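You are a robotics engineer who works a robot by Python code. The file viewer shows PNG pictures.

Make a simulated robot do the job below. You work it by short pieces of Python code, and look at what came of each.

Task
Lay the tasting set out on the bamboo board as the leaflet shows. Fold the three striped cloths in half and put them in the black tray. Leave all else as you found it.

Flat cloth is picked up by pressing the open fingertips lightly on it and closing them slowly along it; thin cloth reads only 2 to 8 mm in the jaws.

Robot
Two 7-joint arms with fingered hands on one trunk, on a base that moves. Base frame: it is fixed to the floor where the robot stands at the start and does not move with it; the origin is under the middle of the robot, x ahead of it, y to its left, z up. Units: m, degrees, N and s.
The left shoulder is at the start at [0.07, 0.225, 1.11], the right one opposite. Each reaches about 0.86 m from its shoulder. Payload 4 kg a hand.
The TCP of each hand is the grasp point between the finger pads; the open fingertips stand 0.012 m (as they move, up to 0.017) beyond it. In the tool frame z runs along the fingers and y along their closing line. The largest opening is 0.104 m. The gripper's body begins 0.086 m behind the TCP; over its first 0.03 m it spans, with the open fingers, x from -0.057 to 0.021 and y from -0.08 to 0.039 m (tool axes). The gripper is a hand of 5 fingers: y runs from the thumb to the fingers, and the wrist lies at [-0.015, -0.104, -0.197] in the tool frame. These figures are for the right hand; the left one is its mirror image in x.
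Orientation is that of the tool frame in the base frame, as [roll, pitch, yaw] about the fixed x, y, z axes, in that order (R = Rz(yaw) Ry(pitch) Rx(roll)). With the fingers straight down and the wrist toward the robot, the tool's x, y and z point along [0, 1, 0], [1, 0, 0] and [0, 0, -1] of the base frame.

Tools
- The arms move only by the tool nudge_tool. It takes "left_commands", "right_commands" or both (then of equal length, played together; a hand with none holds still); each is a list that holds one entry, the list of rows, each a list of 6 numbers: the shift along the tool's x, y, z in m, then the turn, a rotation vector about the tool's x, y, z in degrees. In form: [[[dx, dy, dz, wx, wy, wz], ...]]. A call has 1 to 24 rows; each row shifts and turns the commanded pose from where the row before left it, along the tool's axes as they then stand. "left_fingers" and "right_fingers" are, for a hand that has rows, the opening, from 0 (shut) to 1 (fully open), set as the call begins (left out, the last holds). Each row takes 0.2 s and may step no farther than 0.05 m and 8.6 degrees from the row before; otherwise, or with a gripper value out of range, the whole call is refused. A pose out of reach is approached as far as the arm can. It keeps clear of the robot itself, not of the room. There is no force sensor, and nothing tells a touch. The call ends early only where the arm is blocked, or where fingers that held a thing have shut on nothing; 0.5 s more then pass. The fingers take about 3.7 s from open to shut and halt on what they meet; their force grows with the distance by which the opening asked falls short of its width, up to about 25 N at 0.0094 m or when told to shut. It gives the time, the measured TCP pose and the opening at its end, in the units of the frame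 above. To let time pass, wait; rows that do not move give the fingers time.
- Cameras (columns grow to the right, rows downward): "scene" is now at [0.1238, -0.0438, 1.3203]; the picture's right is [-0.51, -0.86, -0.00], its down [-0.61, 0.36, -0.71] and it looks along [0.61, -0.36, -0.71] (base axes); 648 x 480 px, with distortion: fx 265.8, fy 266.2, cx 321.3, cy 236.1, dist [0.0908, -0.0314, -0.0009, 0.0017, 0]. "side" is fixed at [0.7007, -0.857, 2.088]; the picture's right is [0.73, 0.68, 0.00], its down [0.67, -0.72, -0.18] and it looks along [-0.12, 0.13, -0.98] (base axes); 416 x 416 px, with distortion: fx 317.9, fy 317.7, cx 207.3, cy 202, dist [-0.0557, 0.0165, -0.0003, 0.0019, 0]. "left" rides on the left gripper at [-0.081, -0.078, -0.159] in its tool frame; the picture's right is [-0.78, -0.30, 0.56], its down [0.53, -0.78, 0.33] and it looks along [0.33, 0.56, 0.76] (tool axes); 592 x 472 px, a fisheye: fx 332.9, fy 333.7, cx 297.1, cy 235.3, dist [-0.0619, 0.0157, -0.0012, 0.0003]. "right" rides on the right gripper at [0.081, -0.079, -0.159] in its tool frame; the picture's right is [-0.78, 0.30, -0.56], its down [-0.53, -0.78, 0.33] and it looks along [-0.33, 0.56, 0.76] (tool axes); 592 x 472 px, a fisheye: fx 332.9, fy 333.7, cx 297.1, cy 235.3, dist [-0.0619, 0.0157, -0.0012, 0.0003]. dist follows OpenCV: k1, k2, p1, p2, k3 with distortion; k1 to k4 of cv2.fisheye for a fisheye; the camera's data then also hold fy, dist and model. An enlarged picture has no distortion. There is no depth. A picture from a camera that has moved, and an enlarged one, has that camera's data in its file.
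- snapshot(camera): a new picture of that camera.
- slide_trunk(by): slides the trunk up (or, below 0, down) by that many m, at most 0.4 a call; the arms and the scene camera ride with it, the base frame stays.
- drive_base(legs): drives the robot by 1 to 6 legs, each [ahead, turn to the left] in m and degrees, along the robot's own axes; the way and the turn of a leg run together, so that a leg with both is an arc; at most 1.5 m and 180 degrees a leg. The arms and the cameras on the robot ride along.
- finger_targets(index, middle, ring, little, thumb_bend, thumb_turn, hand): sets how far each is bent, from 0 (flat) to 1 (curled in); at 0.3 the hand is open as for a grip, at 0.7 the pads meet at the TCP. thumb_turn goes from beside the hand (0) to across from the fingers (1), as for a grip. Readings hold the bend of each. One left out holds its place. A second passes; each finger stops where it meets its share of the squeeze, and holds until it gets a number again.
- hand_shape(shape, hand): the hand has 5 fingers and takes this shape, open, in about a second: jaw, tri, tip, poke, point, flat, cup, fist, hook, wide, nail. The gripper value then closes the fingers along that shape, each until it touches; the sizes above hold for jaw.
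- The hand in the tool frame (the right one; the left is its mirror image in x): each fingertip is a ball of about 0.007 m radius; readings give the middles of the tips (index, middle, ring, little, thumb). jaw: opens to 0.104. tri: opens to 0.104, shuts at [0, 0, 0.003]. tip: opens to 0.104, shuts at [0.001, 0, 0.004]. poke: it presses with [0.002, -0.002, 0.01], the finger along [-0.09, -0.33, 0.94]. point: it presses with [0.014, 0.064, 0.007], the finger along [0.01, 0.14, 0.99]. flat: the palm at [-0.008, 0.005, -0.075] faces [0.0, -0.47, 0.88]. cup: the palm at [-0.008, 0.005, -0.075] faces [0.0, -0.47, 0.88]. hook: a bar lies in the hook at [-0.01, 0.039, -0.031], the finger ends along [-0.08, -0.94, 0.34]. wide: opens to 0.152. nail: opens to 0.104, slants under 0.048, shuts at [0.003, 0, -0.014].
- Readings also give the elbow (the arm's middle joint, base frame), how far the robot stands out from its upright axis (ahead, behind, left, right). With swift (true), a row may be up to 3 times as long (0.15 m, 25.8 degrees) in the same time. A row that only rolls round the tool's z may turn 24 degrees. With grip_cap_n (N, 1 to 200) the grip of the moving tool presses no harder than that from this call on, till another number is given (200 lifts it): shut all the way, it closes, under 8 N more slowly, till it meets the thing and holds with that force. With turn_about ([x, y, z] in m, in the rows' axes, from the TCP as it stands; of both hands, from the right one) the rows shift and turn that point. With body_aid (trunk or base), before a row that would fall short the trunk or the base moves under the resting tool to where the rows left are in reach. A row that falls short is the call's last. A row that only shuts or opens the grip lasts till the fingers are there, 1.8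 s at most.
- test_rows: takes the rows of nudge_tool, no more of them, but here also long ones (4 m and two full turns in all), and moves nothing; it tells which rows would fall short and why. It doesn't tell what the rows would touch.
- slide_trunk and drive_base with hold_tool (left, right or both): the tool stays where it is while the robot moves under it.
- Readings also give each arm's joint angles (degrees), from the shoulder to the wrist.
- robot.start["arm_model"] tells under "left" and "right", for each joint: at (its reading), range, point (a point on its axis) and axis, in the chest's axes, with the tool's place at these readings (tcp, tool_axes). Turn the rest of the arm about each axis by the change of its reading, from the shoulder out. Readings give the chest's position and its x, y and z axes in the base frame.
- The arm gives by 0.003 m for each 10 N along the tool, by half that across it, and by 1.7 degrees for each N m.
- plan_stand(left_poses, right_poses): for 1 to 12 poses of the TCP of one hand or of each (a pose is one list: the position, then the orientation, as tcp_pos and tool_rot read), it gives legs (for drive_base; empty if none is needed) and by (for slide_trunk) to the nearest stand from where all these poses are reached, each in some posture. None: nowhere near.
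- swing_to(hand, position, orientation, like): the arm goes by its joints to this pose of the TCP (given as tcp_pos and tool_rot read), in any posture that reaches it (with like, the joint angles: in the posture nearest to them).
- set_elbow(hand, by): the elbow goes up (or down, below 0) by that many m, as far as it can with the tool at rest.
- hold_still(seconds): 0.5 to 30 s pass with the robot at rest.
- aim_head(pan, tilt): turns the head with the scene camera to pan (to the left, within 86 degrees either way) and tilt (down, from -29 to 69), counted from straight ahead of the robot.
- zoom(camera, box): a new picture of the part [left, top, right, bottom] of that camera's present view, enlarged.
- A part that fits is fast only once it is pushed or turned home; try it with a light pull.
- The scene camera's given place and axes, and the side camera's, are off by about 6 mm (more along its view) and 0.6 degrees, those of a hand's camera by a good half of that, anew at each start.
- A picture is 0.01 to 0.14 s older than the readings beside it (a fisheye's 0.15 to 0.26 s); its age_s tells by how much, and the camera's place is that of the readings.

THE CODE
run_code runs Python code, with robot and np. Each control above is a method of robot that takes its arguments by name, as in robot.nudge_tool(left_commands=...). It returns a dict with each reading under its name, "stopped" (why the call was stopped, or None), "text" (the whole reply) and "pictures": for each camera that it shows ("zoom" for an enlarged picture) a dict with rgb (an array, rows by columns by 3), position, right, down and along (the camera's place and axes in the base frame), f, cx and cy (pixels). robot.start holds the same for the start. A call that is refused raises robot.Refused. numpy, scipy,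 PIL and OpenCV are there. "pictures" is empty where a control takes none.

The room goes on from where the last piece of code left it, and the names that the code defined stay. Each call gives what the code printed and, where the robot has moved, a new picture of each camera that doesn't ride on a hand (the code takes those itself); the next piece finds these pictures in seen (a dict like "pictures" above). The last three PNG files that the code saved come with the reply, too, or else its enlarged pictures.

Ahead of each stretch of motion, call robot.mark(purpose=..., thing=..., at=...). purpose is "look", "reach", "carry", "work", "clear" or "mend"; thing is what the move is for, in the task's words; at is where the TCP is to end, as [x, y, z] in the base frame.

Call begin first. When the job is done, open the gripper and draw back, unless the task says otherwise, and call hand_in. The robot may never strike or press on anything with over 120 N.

Request:
begin()

```text
The code runs in /workdir/runs/start0.
clock: 0.0
left_tcp_pos: [0.5695, -0.0189, 1.0482]
left_tool_rot: [-180.0, 0.0, 90.0]
left_finger_gap: 0.1038
left_shape: jaw
left_bend: [0.3, 0.3, 0.3, 0.3, 0.3, 0.97]
left_fingertips: [[-0.0069, 0.0576, 0.0034], [0.0107, 0.0586, 0.0043], [0.0278, 0.0604, -0.0004], [0.0433, 0.057, -0.0192], [0.0001, -0.0593, 0.0014]]
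left_joint angles: [95.7, 13.3, -73.2, 91.4, 59.5, -98.3, 71.2]
left_elbow: [0.393, 0.283, 1.148]
right_tcp_pos: [0.1901, -0.5871, 0.9556]
right_tool_rot: [-179.8, 0.2, 90.0]
right_finger_gap: 0.1038
right_shape: jaw
right_bend: [0.3, 0.3, 0.3, 0.3, 0.3, 0.97]
right_fingertips: [[0.0058, 0.058, 0.0031], [-0.0115, 0.0598, 0.0045], [-0.0279, 0.0583, 0.0], [-0.0427, 0.0568, -0.0194], [-0.0001, -0.0594, 0.0016]]
right_joint angles: [-42.9, 41.7, 93.2, 114.7, 87.0, -102.3, -24.3]
right_elbow: [-0.09, -0.459, 0.9401]
trunk travel left (down, up): [-0.605, 0.335]
robot x, y, heading: [-0.0008, 0.0023, -0.0]
stands out: [0.65, 0.27, 0.35, 0.65]
chest position: [0.0001, -0.0002, 1.1103]
chest axes: [[1.0, 0.0, -0.0001], [0.0, 1.0, 0.0002], [0.0001, -0.0002, 1.0]]
head pan, tilt: [-30.6, 44.9]
at 0 s; pictures: scene, side
```

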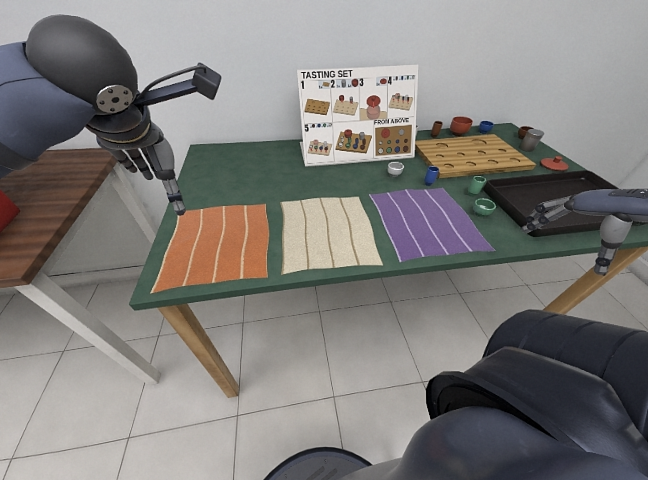

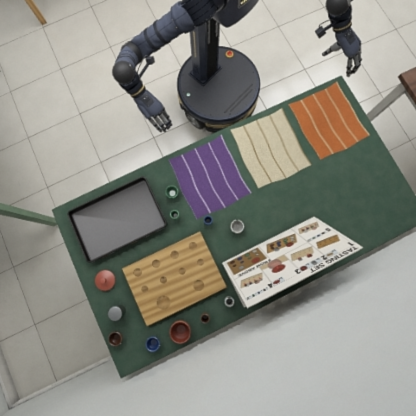

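```python
import numpy as np, cv2
from PIL import Image
print(robot.start.keys())
for k,v in robot.start['pictures'].items():
    print(k,{a:(b if a!='rgb' else b.shape) for a,b in v.items()})
print(robot.start['arm_model'])
z=robot.zoom(camera='scene',box=[290,55,430,175])
print(z['text'])
print({a:(b if a!='rgb' else b.shape) for a,b in z['pictures']['zoom'].items()})
z2=robot.zoom(camera='scene',box=[380,100,590,240])
z3=robot.zoom(camera='side',box=[210,205,370,315])
```

```text
dict_keys(['stopped', 'text', 'clock', 'left_tcp_pos', 'left_tool_rot', 'left_finger_gap', 'left_shape', 'left_bend', 'left_fingertips', 'left_joint angles', 'left_elbow', 'right_tcp_pos', 'right_tool_rot', 'right_finger_gap', 'right_shape', 'right_bend', 'right_fingertips', 'right_joint angles', 'right_elbow', 'trunk travel left (down, up)', 'robot x, y, heading', 'stands out', 'chest position', 'chest axes', 'head pan, tilt', 'pictures', 'arm_model'])
scene {'position': array([ 0.1238, -0.0438,  1.3203]), 'right': array([-5.084e-01, -8.611e-01, -1.000e-04]), 'down': array([-0.6079,  0.359 , -0.7082]), 'along': array([ 0.6099, -0.36  , -0.706 ]), 'f': 265.8, 'cx': 321.3, 'cy': 236.1, 'fy': 266.2, 'dist': array([ 0.0908, -0.0314, -0.0009,  0.0017,  0.    ]), 'model': 'radial', 'age_s': 0.023, 'rgb': (480, 648, 3)}
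right {'position': array([ 0.1125, -0.5054,  1.1142]), 'right': array([ 0.2986, -0.7733,  0.5593]), 'down': array([-0.7769, -0.5373, -0.3282]), 'along': array([ 0.5543, -0.3365, -0.7613]), 'f': 332.9, 'cx': 297.1, 'cy': 235.3, 'fy': 333.7, 'dist': array([-0.0619,  0.0157, -0.0012,  0.0003]), 'model': 'fisheye', 'age_s': 0.215, 'rgb': (472, 592, 3)}
left {'position': array([ 0.4899, -0.1021,  1.2071]), 'right': array([-0.2946, -0.7774, -0.5559]), 'down': array([-0.7773,  0.5333, -0.3338]), 'along': array([ 0.5559,  0.3337, -0.7613]), 'f': 332.9, 'cx': 297.1, 'cy': 235.3, 'fy': 333.7, 'dist': array([-0.0619,  0.0157, -0.0012,  0.0003]), 'model': 'fisheye', 'age_s': 0.229, 'rgb': (472, 592, 3)}
side {'position': array([ 0.7007, -0.857 ,  2.088 ]), 'right': array([0.733 , 0.6803, 0.    ]), 'down': array([ 0.6696, -0.7214, -0.1766]), 'along': array([-0.1201,  0.1294, -0.9843]), 'f': 317.9, 'cx': 207.3, 'cy': 202.0, 'fy': 317.7, 'dist': array([-0.0557,  0.0165, -0.0003,  0.0019,  0.    ]), 'model': 'radial', 'age_s': 0.031, 'rgb': (416, 416, 3)}
{'left': {'at': [95.66, 13.35, -73.19, 91.37, 59.46, -98.26, 71.2], 'range': [[-66.0, 170.0], [-23.0, 147.0], [-147.0, 147.0], [2.0, 144.0], [-164.0, 164.0], [-115.0, 115.0], [-172.0, 172.0]], 'point': [[0.0699, 0.1552, 0.0], [0.0699, 0.2252, 0.0], [0.1657, 0.2481, 0.0095], [0.3932, 0.2828, 0.0379], [0.4294, 0.194, 0.0705], [0.4648, -0.0034, 0.1352], [0.4979, -0.0035, 0.0913]], 'axis': [[0.0, -1.0, 0.0002], [-0.0987, 0.0002, 0.9951], [-0.9682, -0.2309, -0.096], [0.1609, -0.2815, -0.946], [-0.1681, 0.9366, -0.3073], [-0.7559, -0.3226, -0.5697], [-0.602, 0.0005, 0.7985]], 'slides': [False, False, False, False, False, False, False], 'tcp': [0.5693, -0.0185, -0.062], 'tool_axes': [[0.0, 1.0, -0.0006], [1.0, 0.0, 0.0003], [0.0003, -0.0006,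 -1.0]]}, 'right': {'at': [-42.89, 41.66, 93.24, 114.75, 87.03, -102.29, -24.26], 'range': [[-66.0, 170.0], [-23.0, 147.0], [-147.0, 147.0], [2.0, 144.0], [-164.0, 164.0], [-115.0, 115.0], [-172.0, 172.0]], 'point': [[0.0699, -0.1548, 0.0001], [0.0699, -0.2248, 0.0001], [0.0195, -0.2906, -0.0541], [-0.0897, -0.4591, -0.17], [-0.0374, -0.517, -0.1055], [0.086, -0.6011, 0.0432], [0.119, -0.6013, -0.0008]], 'axis': [[0.0, -1.0, 0.0002], [-0.7328, 0.0001, 0.6805], [-0.5084, -0.6648, -0.5473], [-0.7571, 0.0423, 0.6519], [0.5854, -0.399, 0.7058], [-0.3288, -0.9125, -0.2433], [0.5995, -0.0026, -0.8004]], 'slides': [False, False, False, False, False, False, False], 'tcp': [0.1899, -0.5868, -0.1544], 'tool_axes': [[-0.0001, 1.0, -0.0034], [1.0, 0.0001, -0.0029], [-0.0029, -0.0034, -1.0]]}}
4.19 times; it has an f, cx and cy of its own
{'position': array([ 0.1238, -0.0438,  1.3203]), 'right': array([-5.084e-01, -8.611e-01, -1.000e-04]), 'down': array([-0.6079,  0.359 , -0.7082]), 'along': array([ 0.6099, -0.36  , -0.706 ]), 'f': 1113.5, 'cx': 166.1, 'cy': 731.4, 'age_s': 0.023, 'rgb': (481, 648, 3)}
at 0 s; pictures: 002_zoom.png, 003_zoom.png, 004_zoom.png
```

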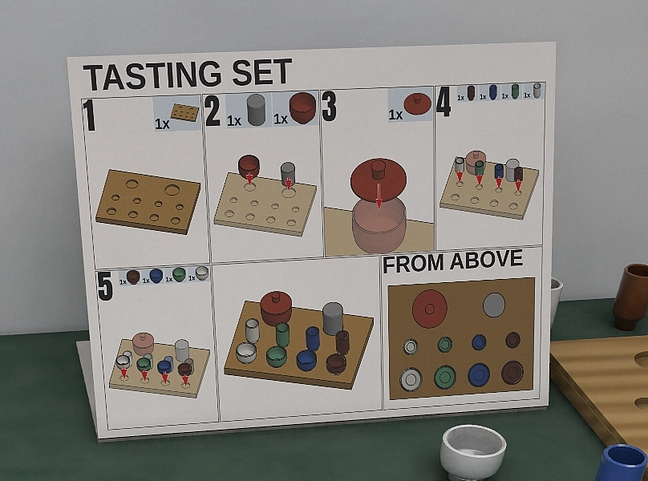

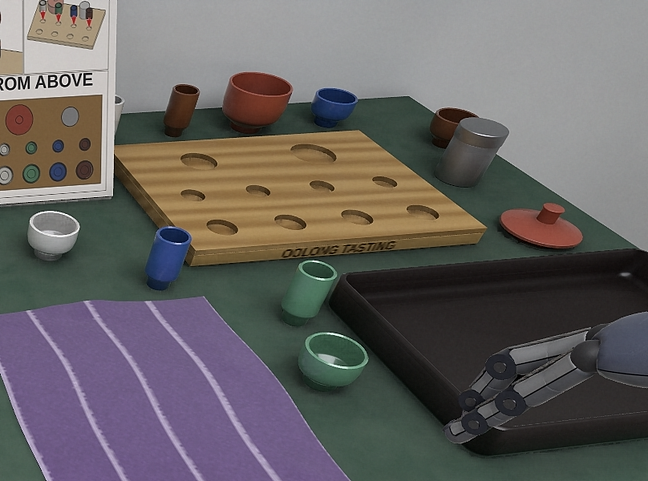

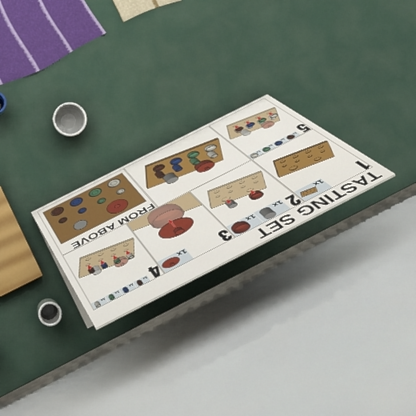

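```python
def zz(cam,box,name=None,scale=1.5):
    z=robot.zoom(camera=cam,box=box)['pictures']['zoom']
    if name:
        im=Image.fromarray(z['rgb'])
        im=im.resize((int(im.width*scale),int(im.height*scale)),Image.LANCZOS); im.save(name)
    return z
a=zz('scene',[325,70,385,122],'a.png')
b=zz('scene',[365,68,425,122],'b.png')
c=zz('scene',[305,115,425,170],'c.png',2)
```

```text
at 0 s; pictures: a.png, b.png, c.png
```

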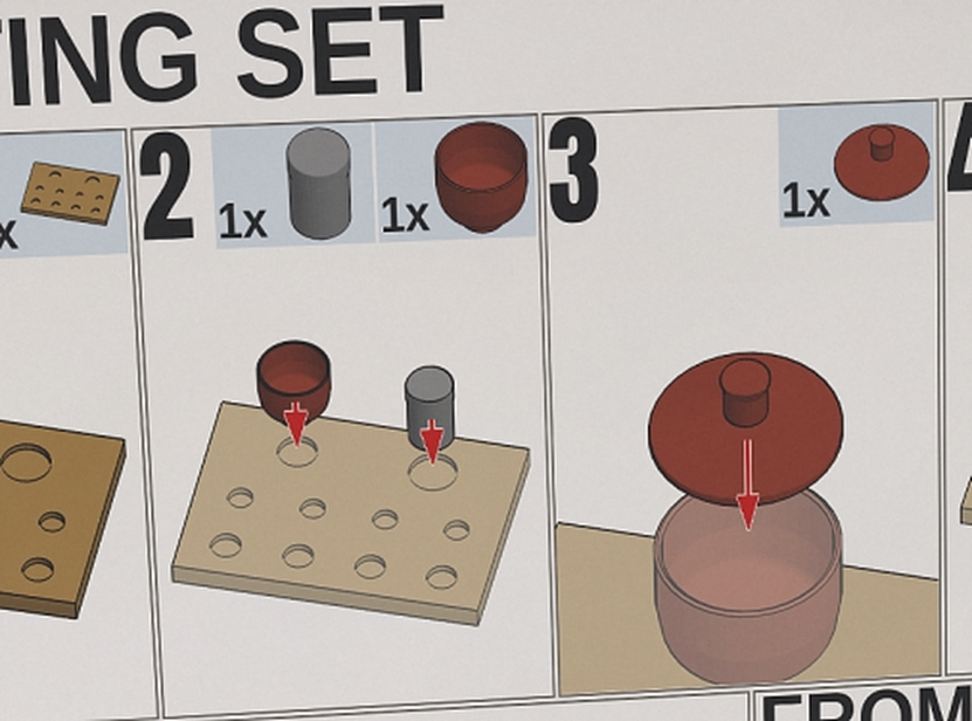

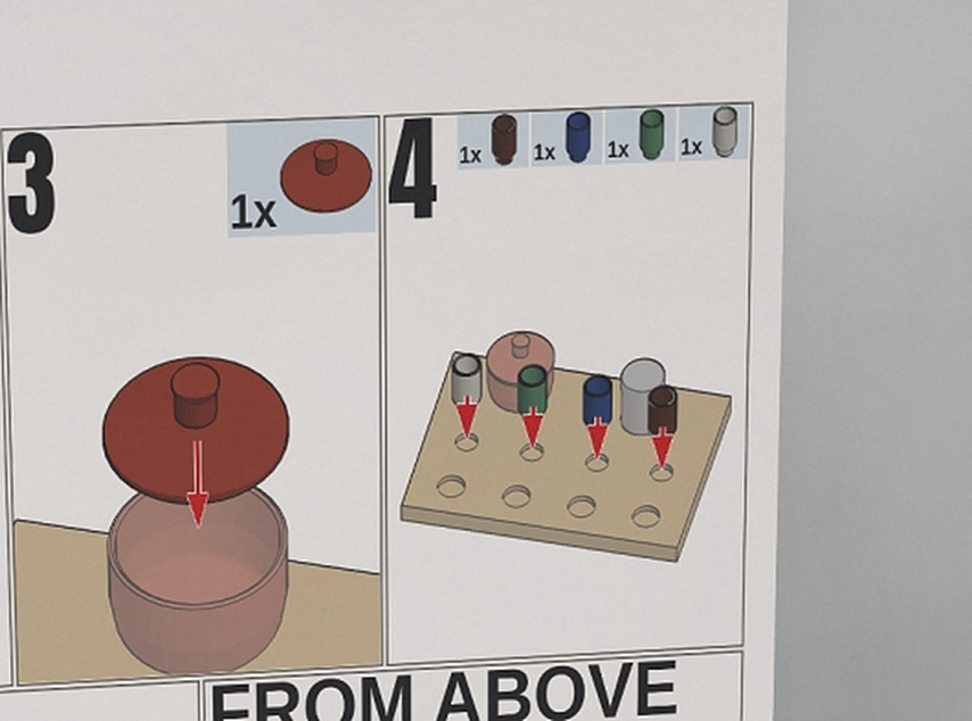

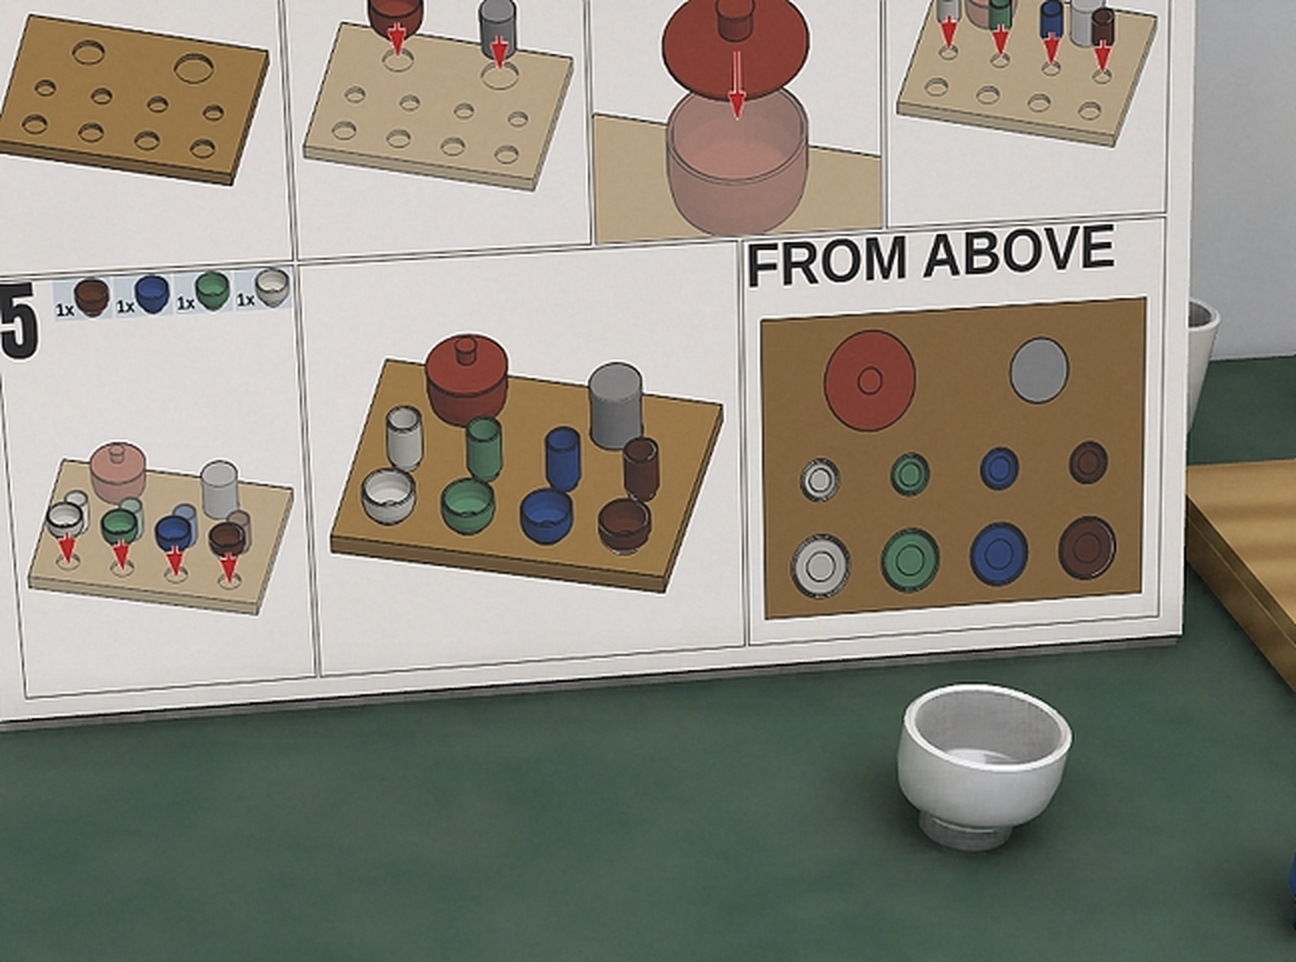

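```python
S1=zz('side',[85,215,245,375],'a.png',2.5)
S2=zz('side',[50,150,260,280],'b.png',2.5)
S3=zz('side',[160,60,390,240],'c.png',2.5)
for s in (S1,S2,S3): print({a:(b if a!='rgb' else b.shape) for a,b in s.items()})
```

```text
{'position': array([ 0.7007, -0.857 ,  2.088 ]), 'right': array([0.733 , 0.6803, 0.    ]), 'down': array([ 0.6696, -0.7214, -0.1766]), 'along': array([-0.1201,  0.1294, -0.9843]), 'f': 804.4, 'cx': 318.6, 'cy': -33.1, 'age_s': 0.031, 'rgb': (416, 416, 3)}
{'position': array([ 0.7007, -0.857 ,  2.088 ]), 'right': array([0.733 , 0.6803, 0.    ]), 'down': array([ 0.6696, -0.7214, -0.1766]), 'along': array([-0.1201,  0.1294, -0.9843]), 'f': 620.2, 'cx': 312.9, 'cy': 181.9, 'age_s': 0.031, 'rgb': (416, 416, 3)}
{'position': array([ 0.7007, -0.857 ,  2.088 ]), 'right': array([0.733 , 0.6803, 0.    ]), 'down': array([ 0.6696, -0.7214, -0.1766]), 'along': array([-0.1201,  0.1294, -0.9843]), 'f': 563.5, 'cx': 84.9, 'cy': 302.5, 'age_s': 0.031, 'rgb': (416, 416, 3)}
at 0 s; pictures: a.png, b.png, c.png
```

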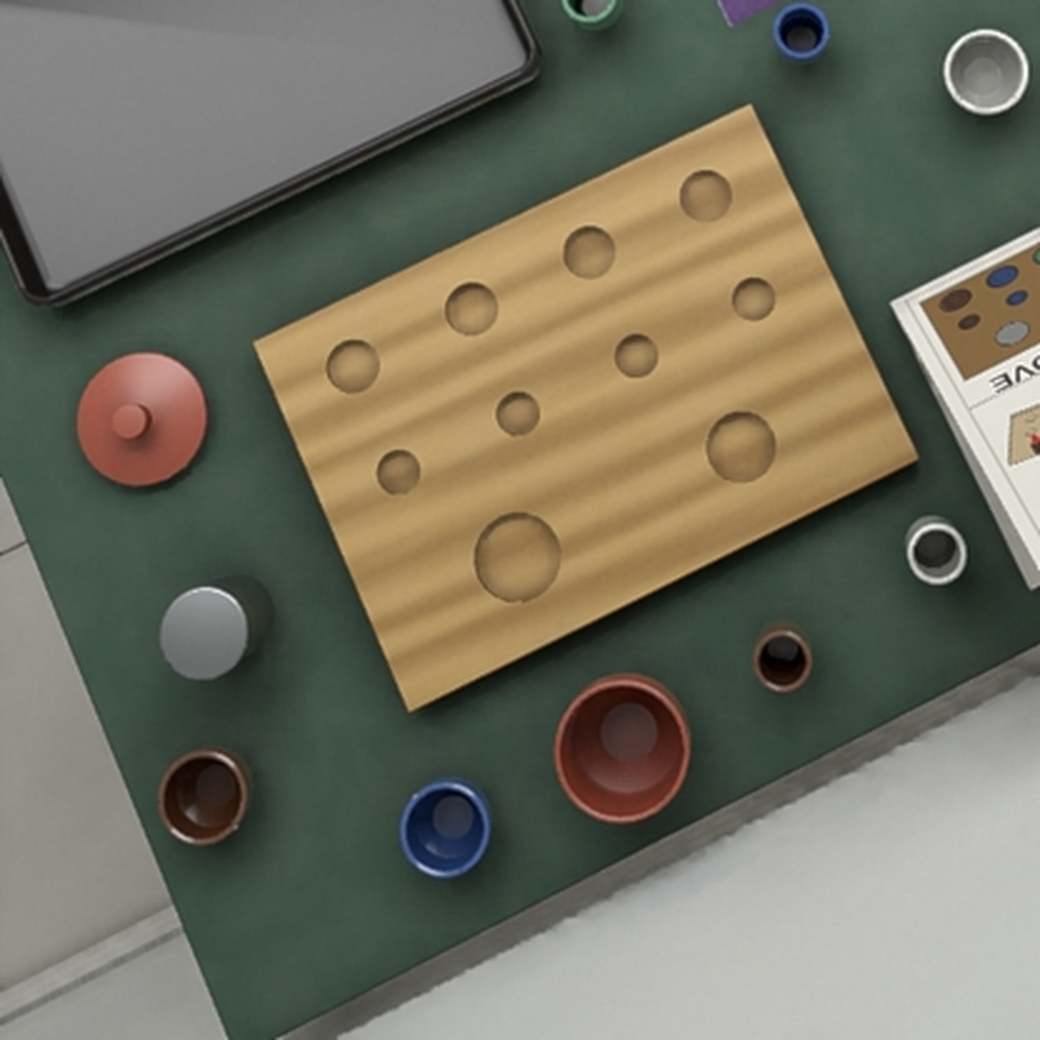

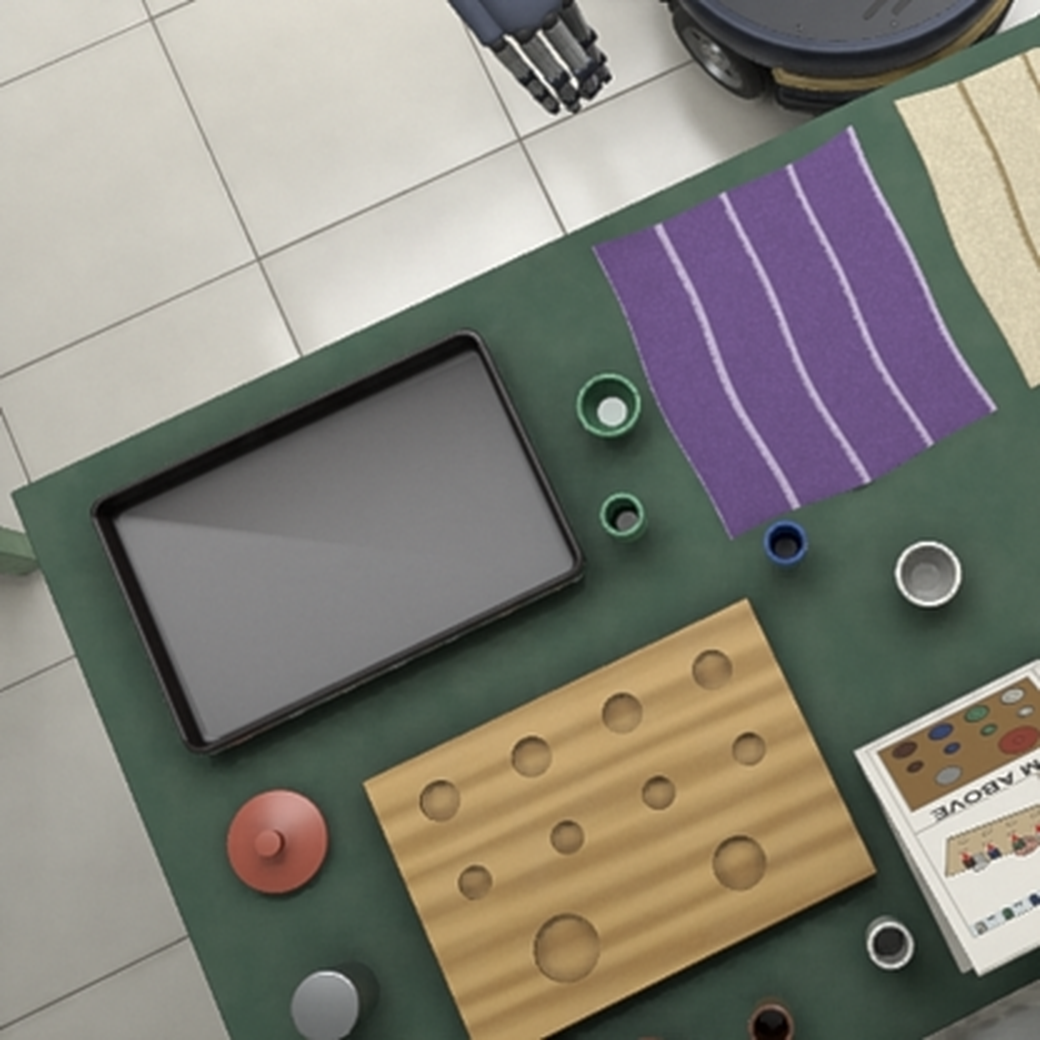

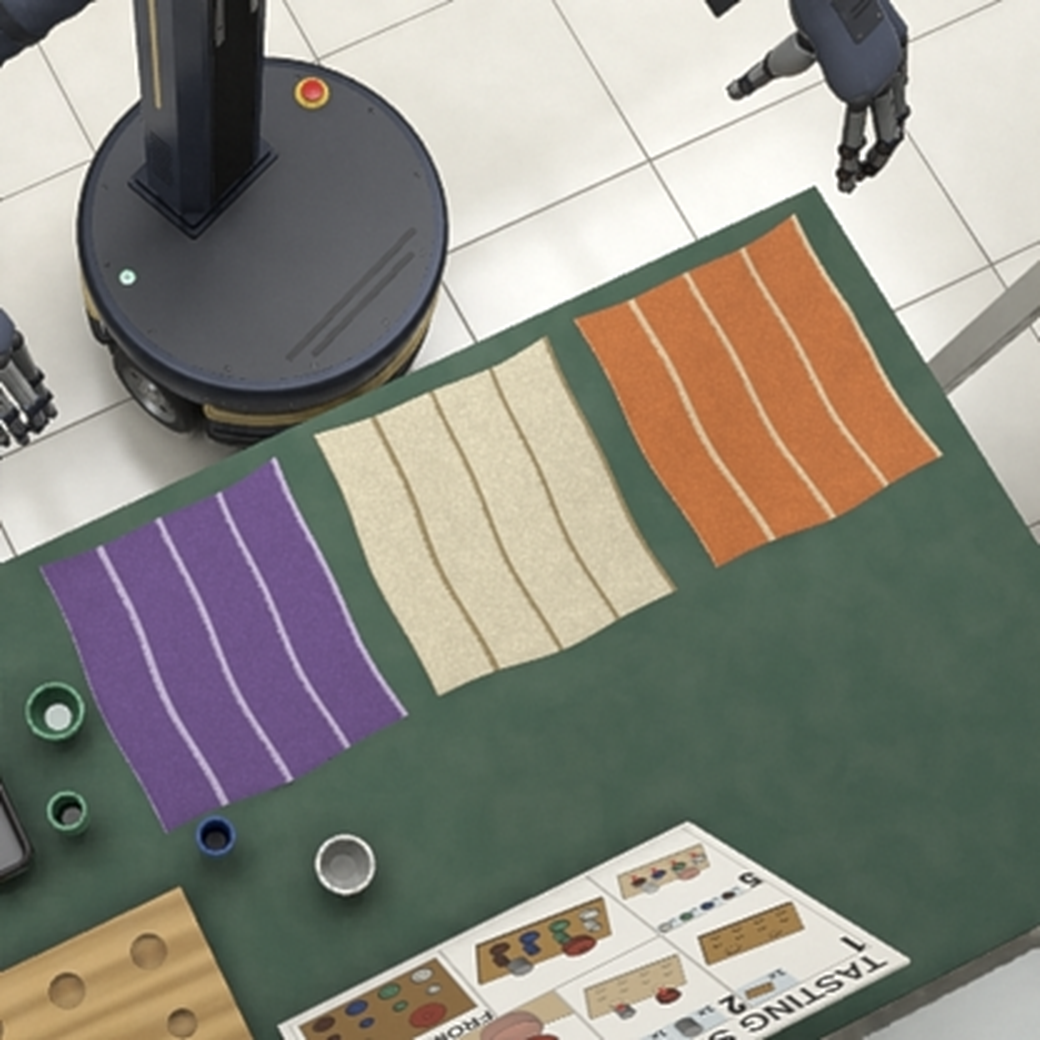

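```python
def ray(p,u,v):
    u=np.asarray(u,float); v=np.asarray(v,float)
    K=np.array([[p['f'],0,p['cx']],[0,p.get('fy',p['f']),p['cy']],[0,0,1.]])
    pts=np.stack([u.ravel(),v.ravel()],-1)[:,None,:]
    if 'dist' in p and p.get('model')=='fisheye':
        n=cv2.fisheye.undistortPoints(pts,K,np.array(p['dist'],float))[:,0]
    elif 'dist' in p:
        n=cv2.undistortPointsIter(pts,K,np.array(p['dist'],float),None,None,(3,100,1e-10))[:,0]
    else:
        n=np.stack([(pts[:,0,0]-p['cx'])/p['f'],(pts[:,0,1]-p['cy'])/p['f']],-1)
    d=n[:,:1]*p['right']+n[:,1:]*p['down']+p['along']
    d/=np.linalg.norm(d,axis=1,keepdims=True)
    return d[0] if u.ndim==0 else d
def onz(p,u,v,z):
    d=ray(p,u,v); o=np.array(p['position'])
    t=(z-o[2])/d[...,2]
    return o+d*np.asarray(t)[...,None]
def proj(p,X):
    X=np.atleast_2d(np.array(X,float))-p['position']
    c=np.stack([X@p['right'],X@p['down'],X@p['along']],-1)
    K=np.array([[p['f'],0,p['cx']],[0,p.get('fy',p['f']),p['cy']],[0,0,1.]])
    if 'dist' in p and p.get('model')=='fisheye':
        r=cv2.fisheye.projectPoints(c[:,None,:],np.zeros(3),np.zeros(3),K,np.array(p['dist'],float))[0][:,0]
    elif 'dist' in p:
        r=cv2.projectPoints(c,np.zeros(3),np.zeros(3),K,np.array(p['dist'],float))[0][:,0]
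    else:
        r=np.stack([c[:,0]/c[:,2]*p['f']+p['cx'],c[:,1]/c[:,2]*p['f']+p['cy']],-1)
    return r
def tri(obs):
    A=np.zeros((3,3));b=np.zeros(3);L=[]
    for p,u,v in obs:
        d=ray(p,u,v);o=np.array(p['position']);M=np.eye(3)-np.outer(d,d);A+=M;b+=M@o;L.append((M,o))
    X=np.linalg.solve(A,b)
    return X,[round(float(np.linalg.norm(M@(X-o))),4) for M,o in L]
def us(u,s): return (u+0.5)/s-0.5
np.set_printoptions(precision=4,suppress=True,linewidth=160)
C1=zz('scene',[410,105,520,185],'a.png',2)
C2=zz('scene',[480,110,590,190],'b.png',2)
r=robot.snapshot(camera='right'); Image.fromarray(r['pictures']['right']['rgb']).resize((1184,944),Image.LANCZOS).save('c.png')
R0=r['pictures']['right']
```

```text
at 0 s; pictures: a.png, b.png, c.png
```

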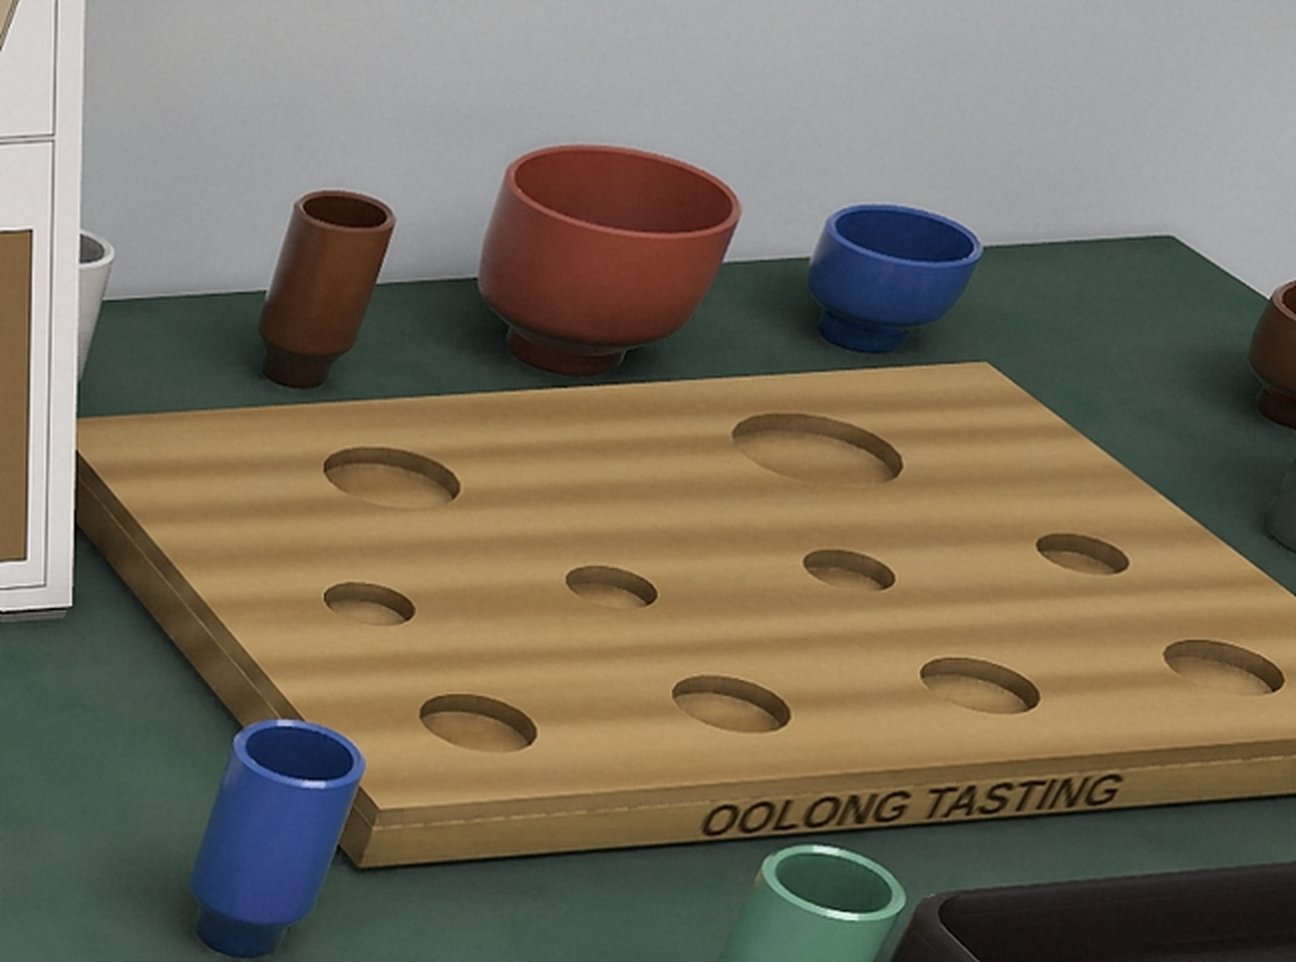

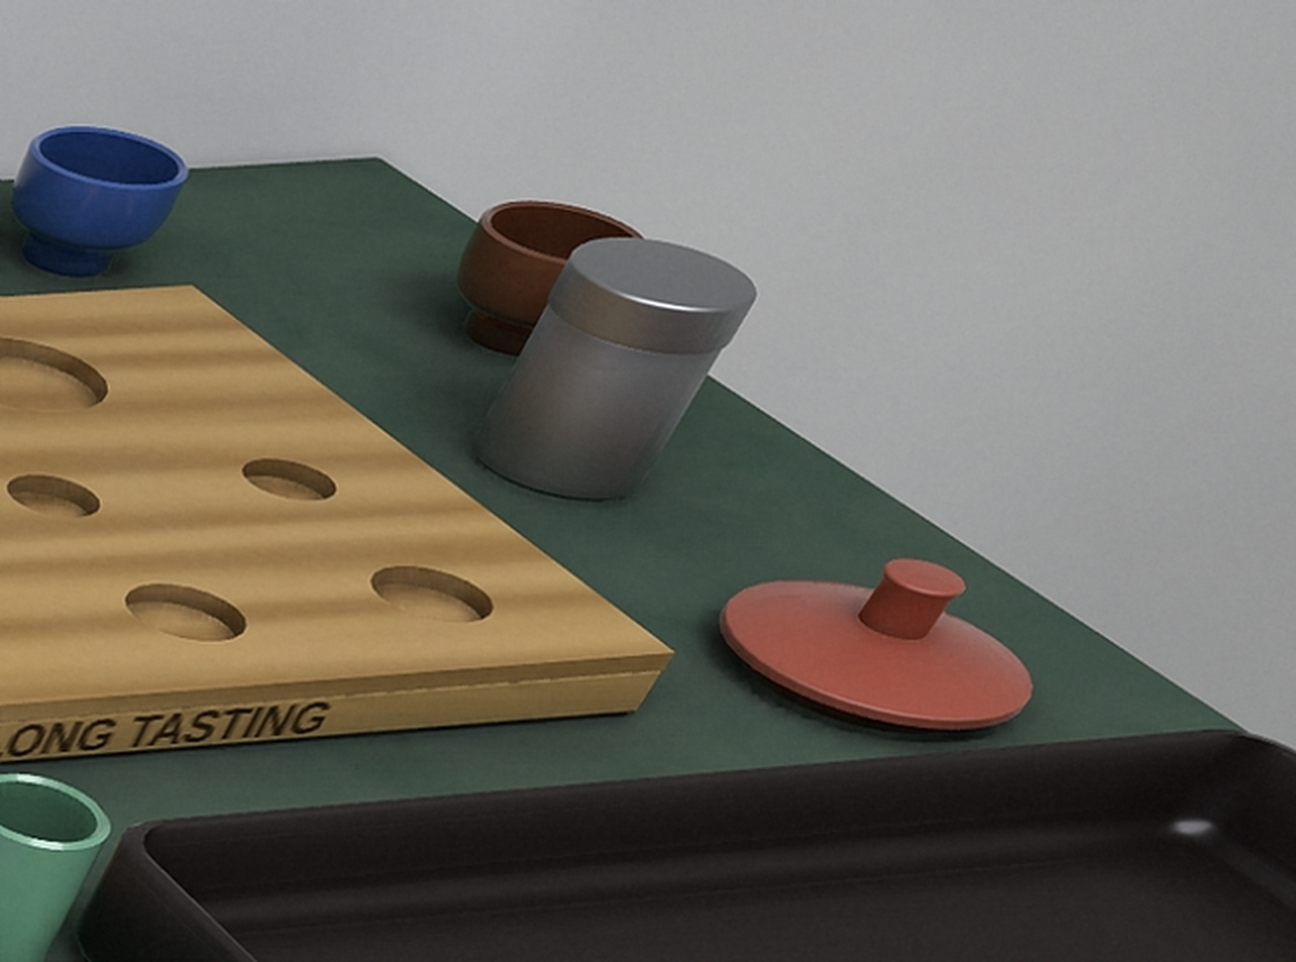

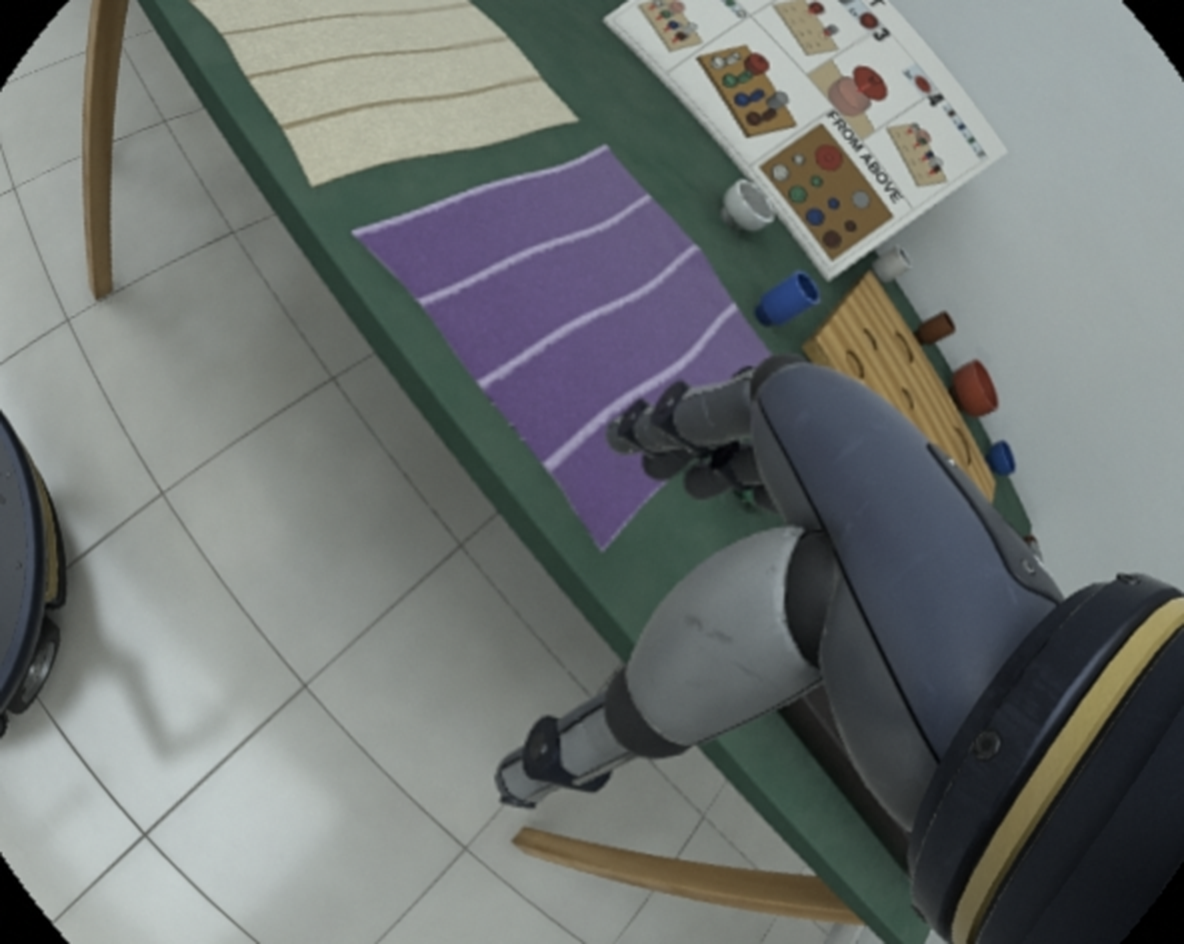

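```python
def T(*o): 
    return tri([(p,us(u,s),us(v,s)) for p,s,u,v in o])
SC=robot.start['pictures']['scene']; SD=robot.start['pictures']['side']
pts={
'board FL':[(S1,2.5,751,104),(C1,2,380,810),(R0,2,803,346)],
'board FR':[(S1,2.5,254,343),(C2,2,673,652)],
'board BR':[(S1,2.5,410,712),(C1,2,987,362)],
'h pot':[(S1,2.5,741,446),(C1,2,391,477)],
'h tin':[(S1,2.5,517,557),(C1,2,817,450)],
'h t1':[(S1,2.5,753,298),(C1,2,369,604)],
'h t4':[(S1,2.5,398,471),(C1,2,1082,554)],
'h l1':[(S1,2.5,706,195),(C1,2,478,723)],
'h l4':[(S1,2.5,353,365),(C1,2,1224,668)],
'pot':[(S1,2.5,622,753),(C1,2,624,190)],
'brown tall':[(S1,2.5,782,661),(C1,2,345,210)],
'blue low':[(S1,2.5,445,829),(C1,2,904,235)],
'blue tall':[(S1,2.5,801,33),(C1,2,299,753),(R0,2,805,288)],
'green tall':[(S2,2.5,622,515),(C1,2,835,882)],
'tin':[(S1,2.5,204,633),(C2,2,663,274)],
'knob':[(S1,2.5,129,421),(C2,2,925,578)],
'purple FL':[(S3,2.5,275,458),(R0,2,353,233),(SC,1,400,262)],
'purple FR':[(S3,2.5,40,567),(R0,2,602,550),(SC,1,494,251)],
'purple BL':[(S3,2.5,407,714),(R0,2,607,146),(SC,1,370,195)],
'cream FR':[(S3,2.5,315,435),(R0,2,312,186),(SC,1,383,265)],
'cream BR':[(S3,2.5,439,695),(R0,2,578,120),(SC,1,358,196)],
'table FL':[(S3,2.5,814,186),(SC,1,130,304)],
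'table BR':[(SD,1,121,378),(C2,2,380,157)],
}
for k,o in pts.items(): print(k,*T(*o))
```

```text
board FL [ 0.6054 -0.7988  0.812 ] [0.0018, 0.009, 0.0088]
board FR [ 0.4823 -1.1136  0.8174] [0.0013, 0.0013]
board BR [ 0.7047 -1.2018  0.8187] [0.0003, 0.0003]
h pot [ 0.7448 -0.9534  0.8223] [0.0011, 0.0011]
h tin [ 0.69   -1.0937  0.8197] [0.001, 0.001]
h t1 [ 0.6898 -0.8834  0.8224] [0.0014, 0.0014]
h t4 [ 0.6018 -1.107   0.8191] [0.0014, 0.0014]
h l1 [ 0.6251 -0.8573  0.8222] [0.0013, 0.0013]
h l4 [ 0.5367 -1.0811  0.8186] [0.0013, 0.0013]
pot [ 0.8102 -1.1241  0.8568] [0.0, 0.0]
brown tall [ 0.8437 -1.0233  0.859 ] [0.0005, 0.0005]
blue low [ 0.7656 -1.2296  0.8347] [0.0004, 0.0004]
blue tall [ 0.6019 -0.7469  0.855 ] [0.0012, 0.0035, 0.0031]
green tall [ 0.4903 -0.8177  0.857 ] [0.0015, 0.0015]
tin [ 0.5862 -1.241   0.8603] [0.0007, 0.0007]
knob [ 0.4615 -1.196   0.8277] [0.0013, 0.0013]
purple FL [ 0.3898 -0.4328  0.7989] [0.0023, 0.0036, 0.0044]
purple FR [ 0.2999 -0.6654  0.7979] [0.0027, 0.0036, 0.0053]
purple BL [ 0.6491 -0.5375  0.8031] [0.0022, 0.0034, 0.0024]
cream FR [ 0.4025 -0.389   0.7999] [0.0022, 0.0036, 0.0047]
cream BR [ 0.6609 -0.5016  0.8019] [0.0023, 0.0048, 0.006]
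table FL [0.5913 0.1421 0.8117] [0.0029, 0.0029]
table BR [ 0.7662 -1.4153  0.7949] [0.0002, 0.0002]
at 0 s; pictures: none, as the robot has not moved
```

```python
A=zz('side',[100,0,300,160],'a.png',2.5)
B=zz('side',[0,100,200,416],'b.png',2)
r=robot.snapshot(camera='left'); Image.fromarray(r['pictures']['left']['rgb']).resize((1184,944),Image.LANCZOS).save('c.png')
L0=r['pictures']['left']
print([m for m in dir(robot) if not m.startswith('_')])
```

```text
['Refused', 'start']
at 0 s; pictures: a.png, b.png, c.png
```

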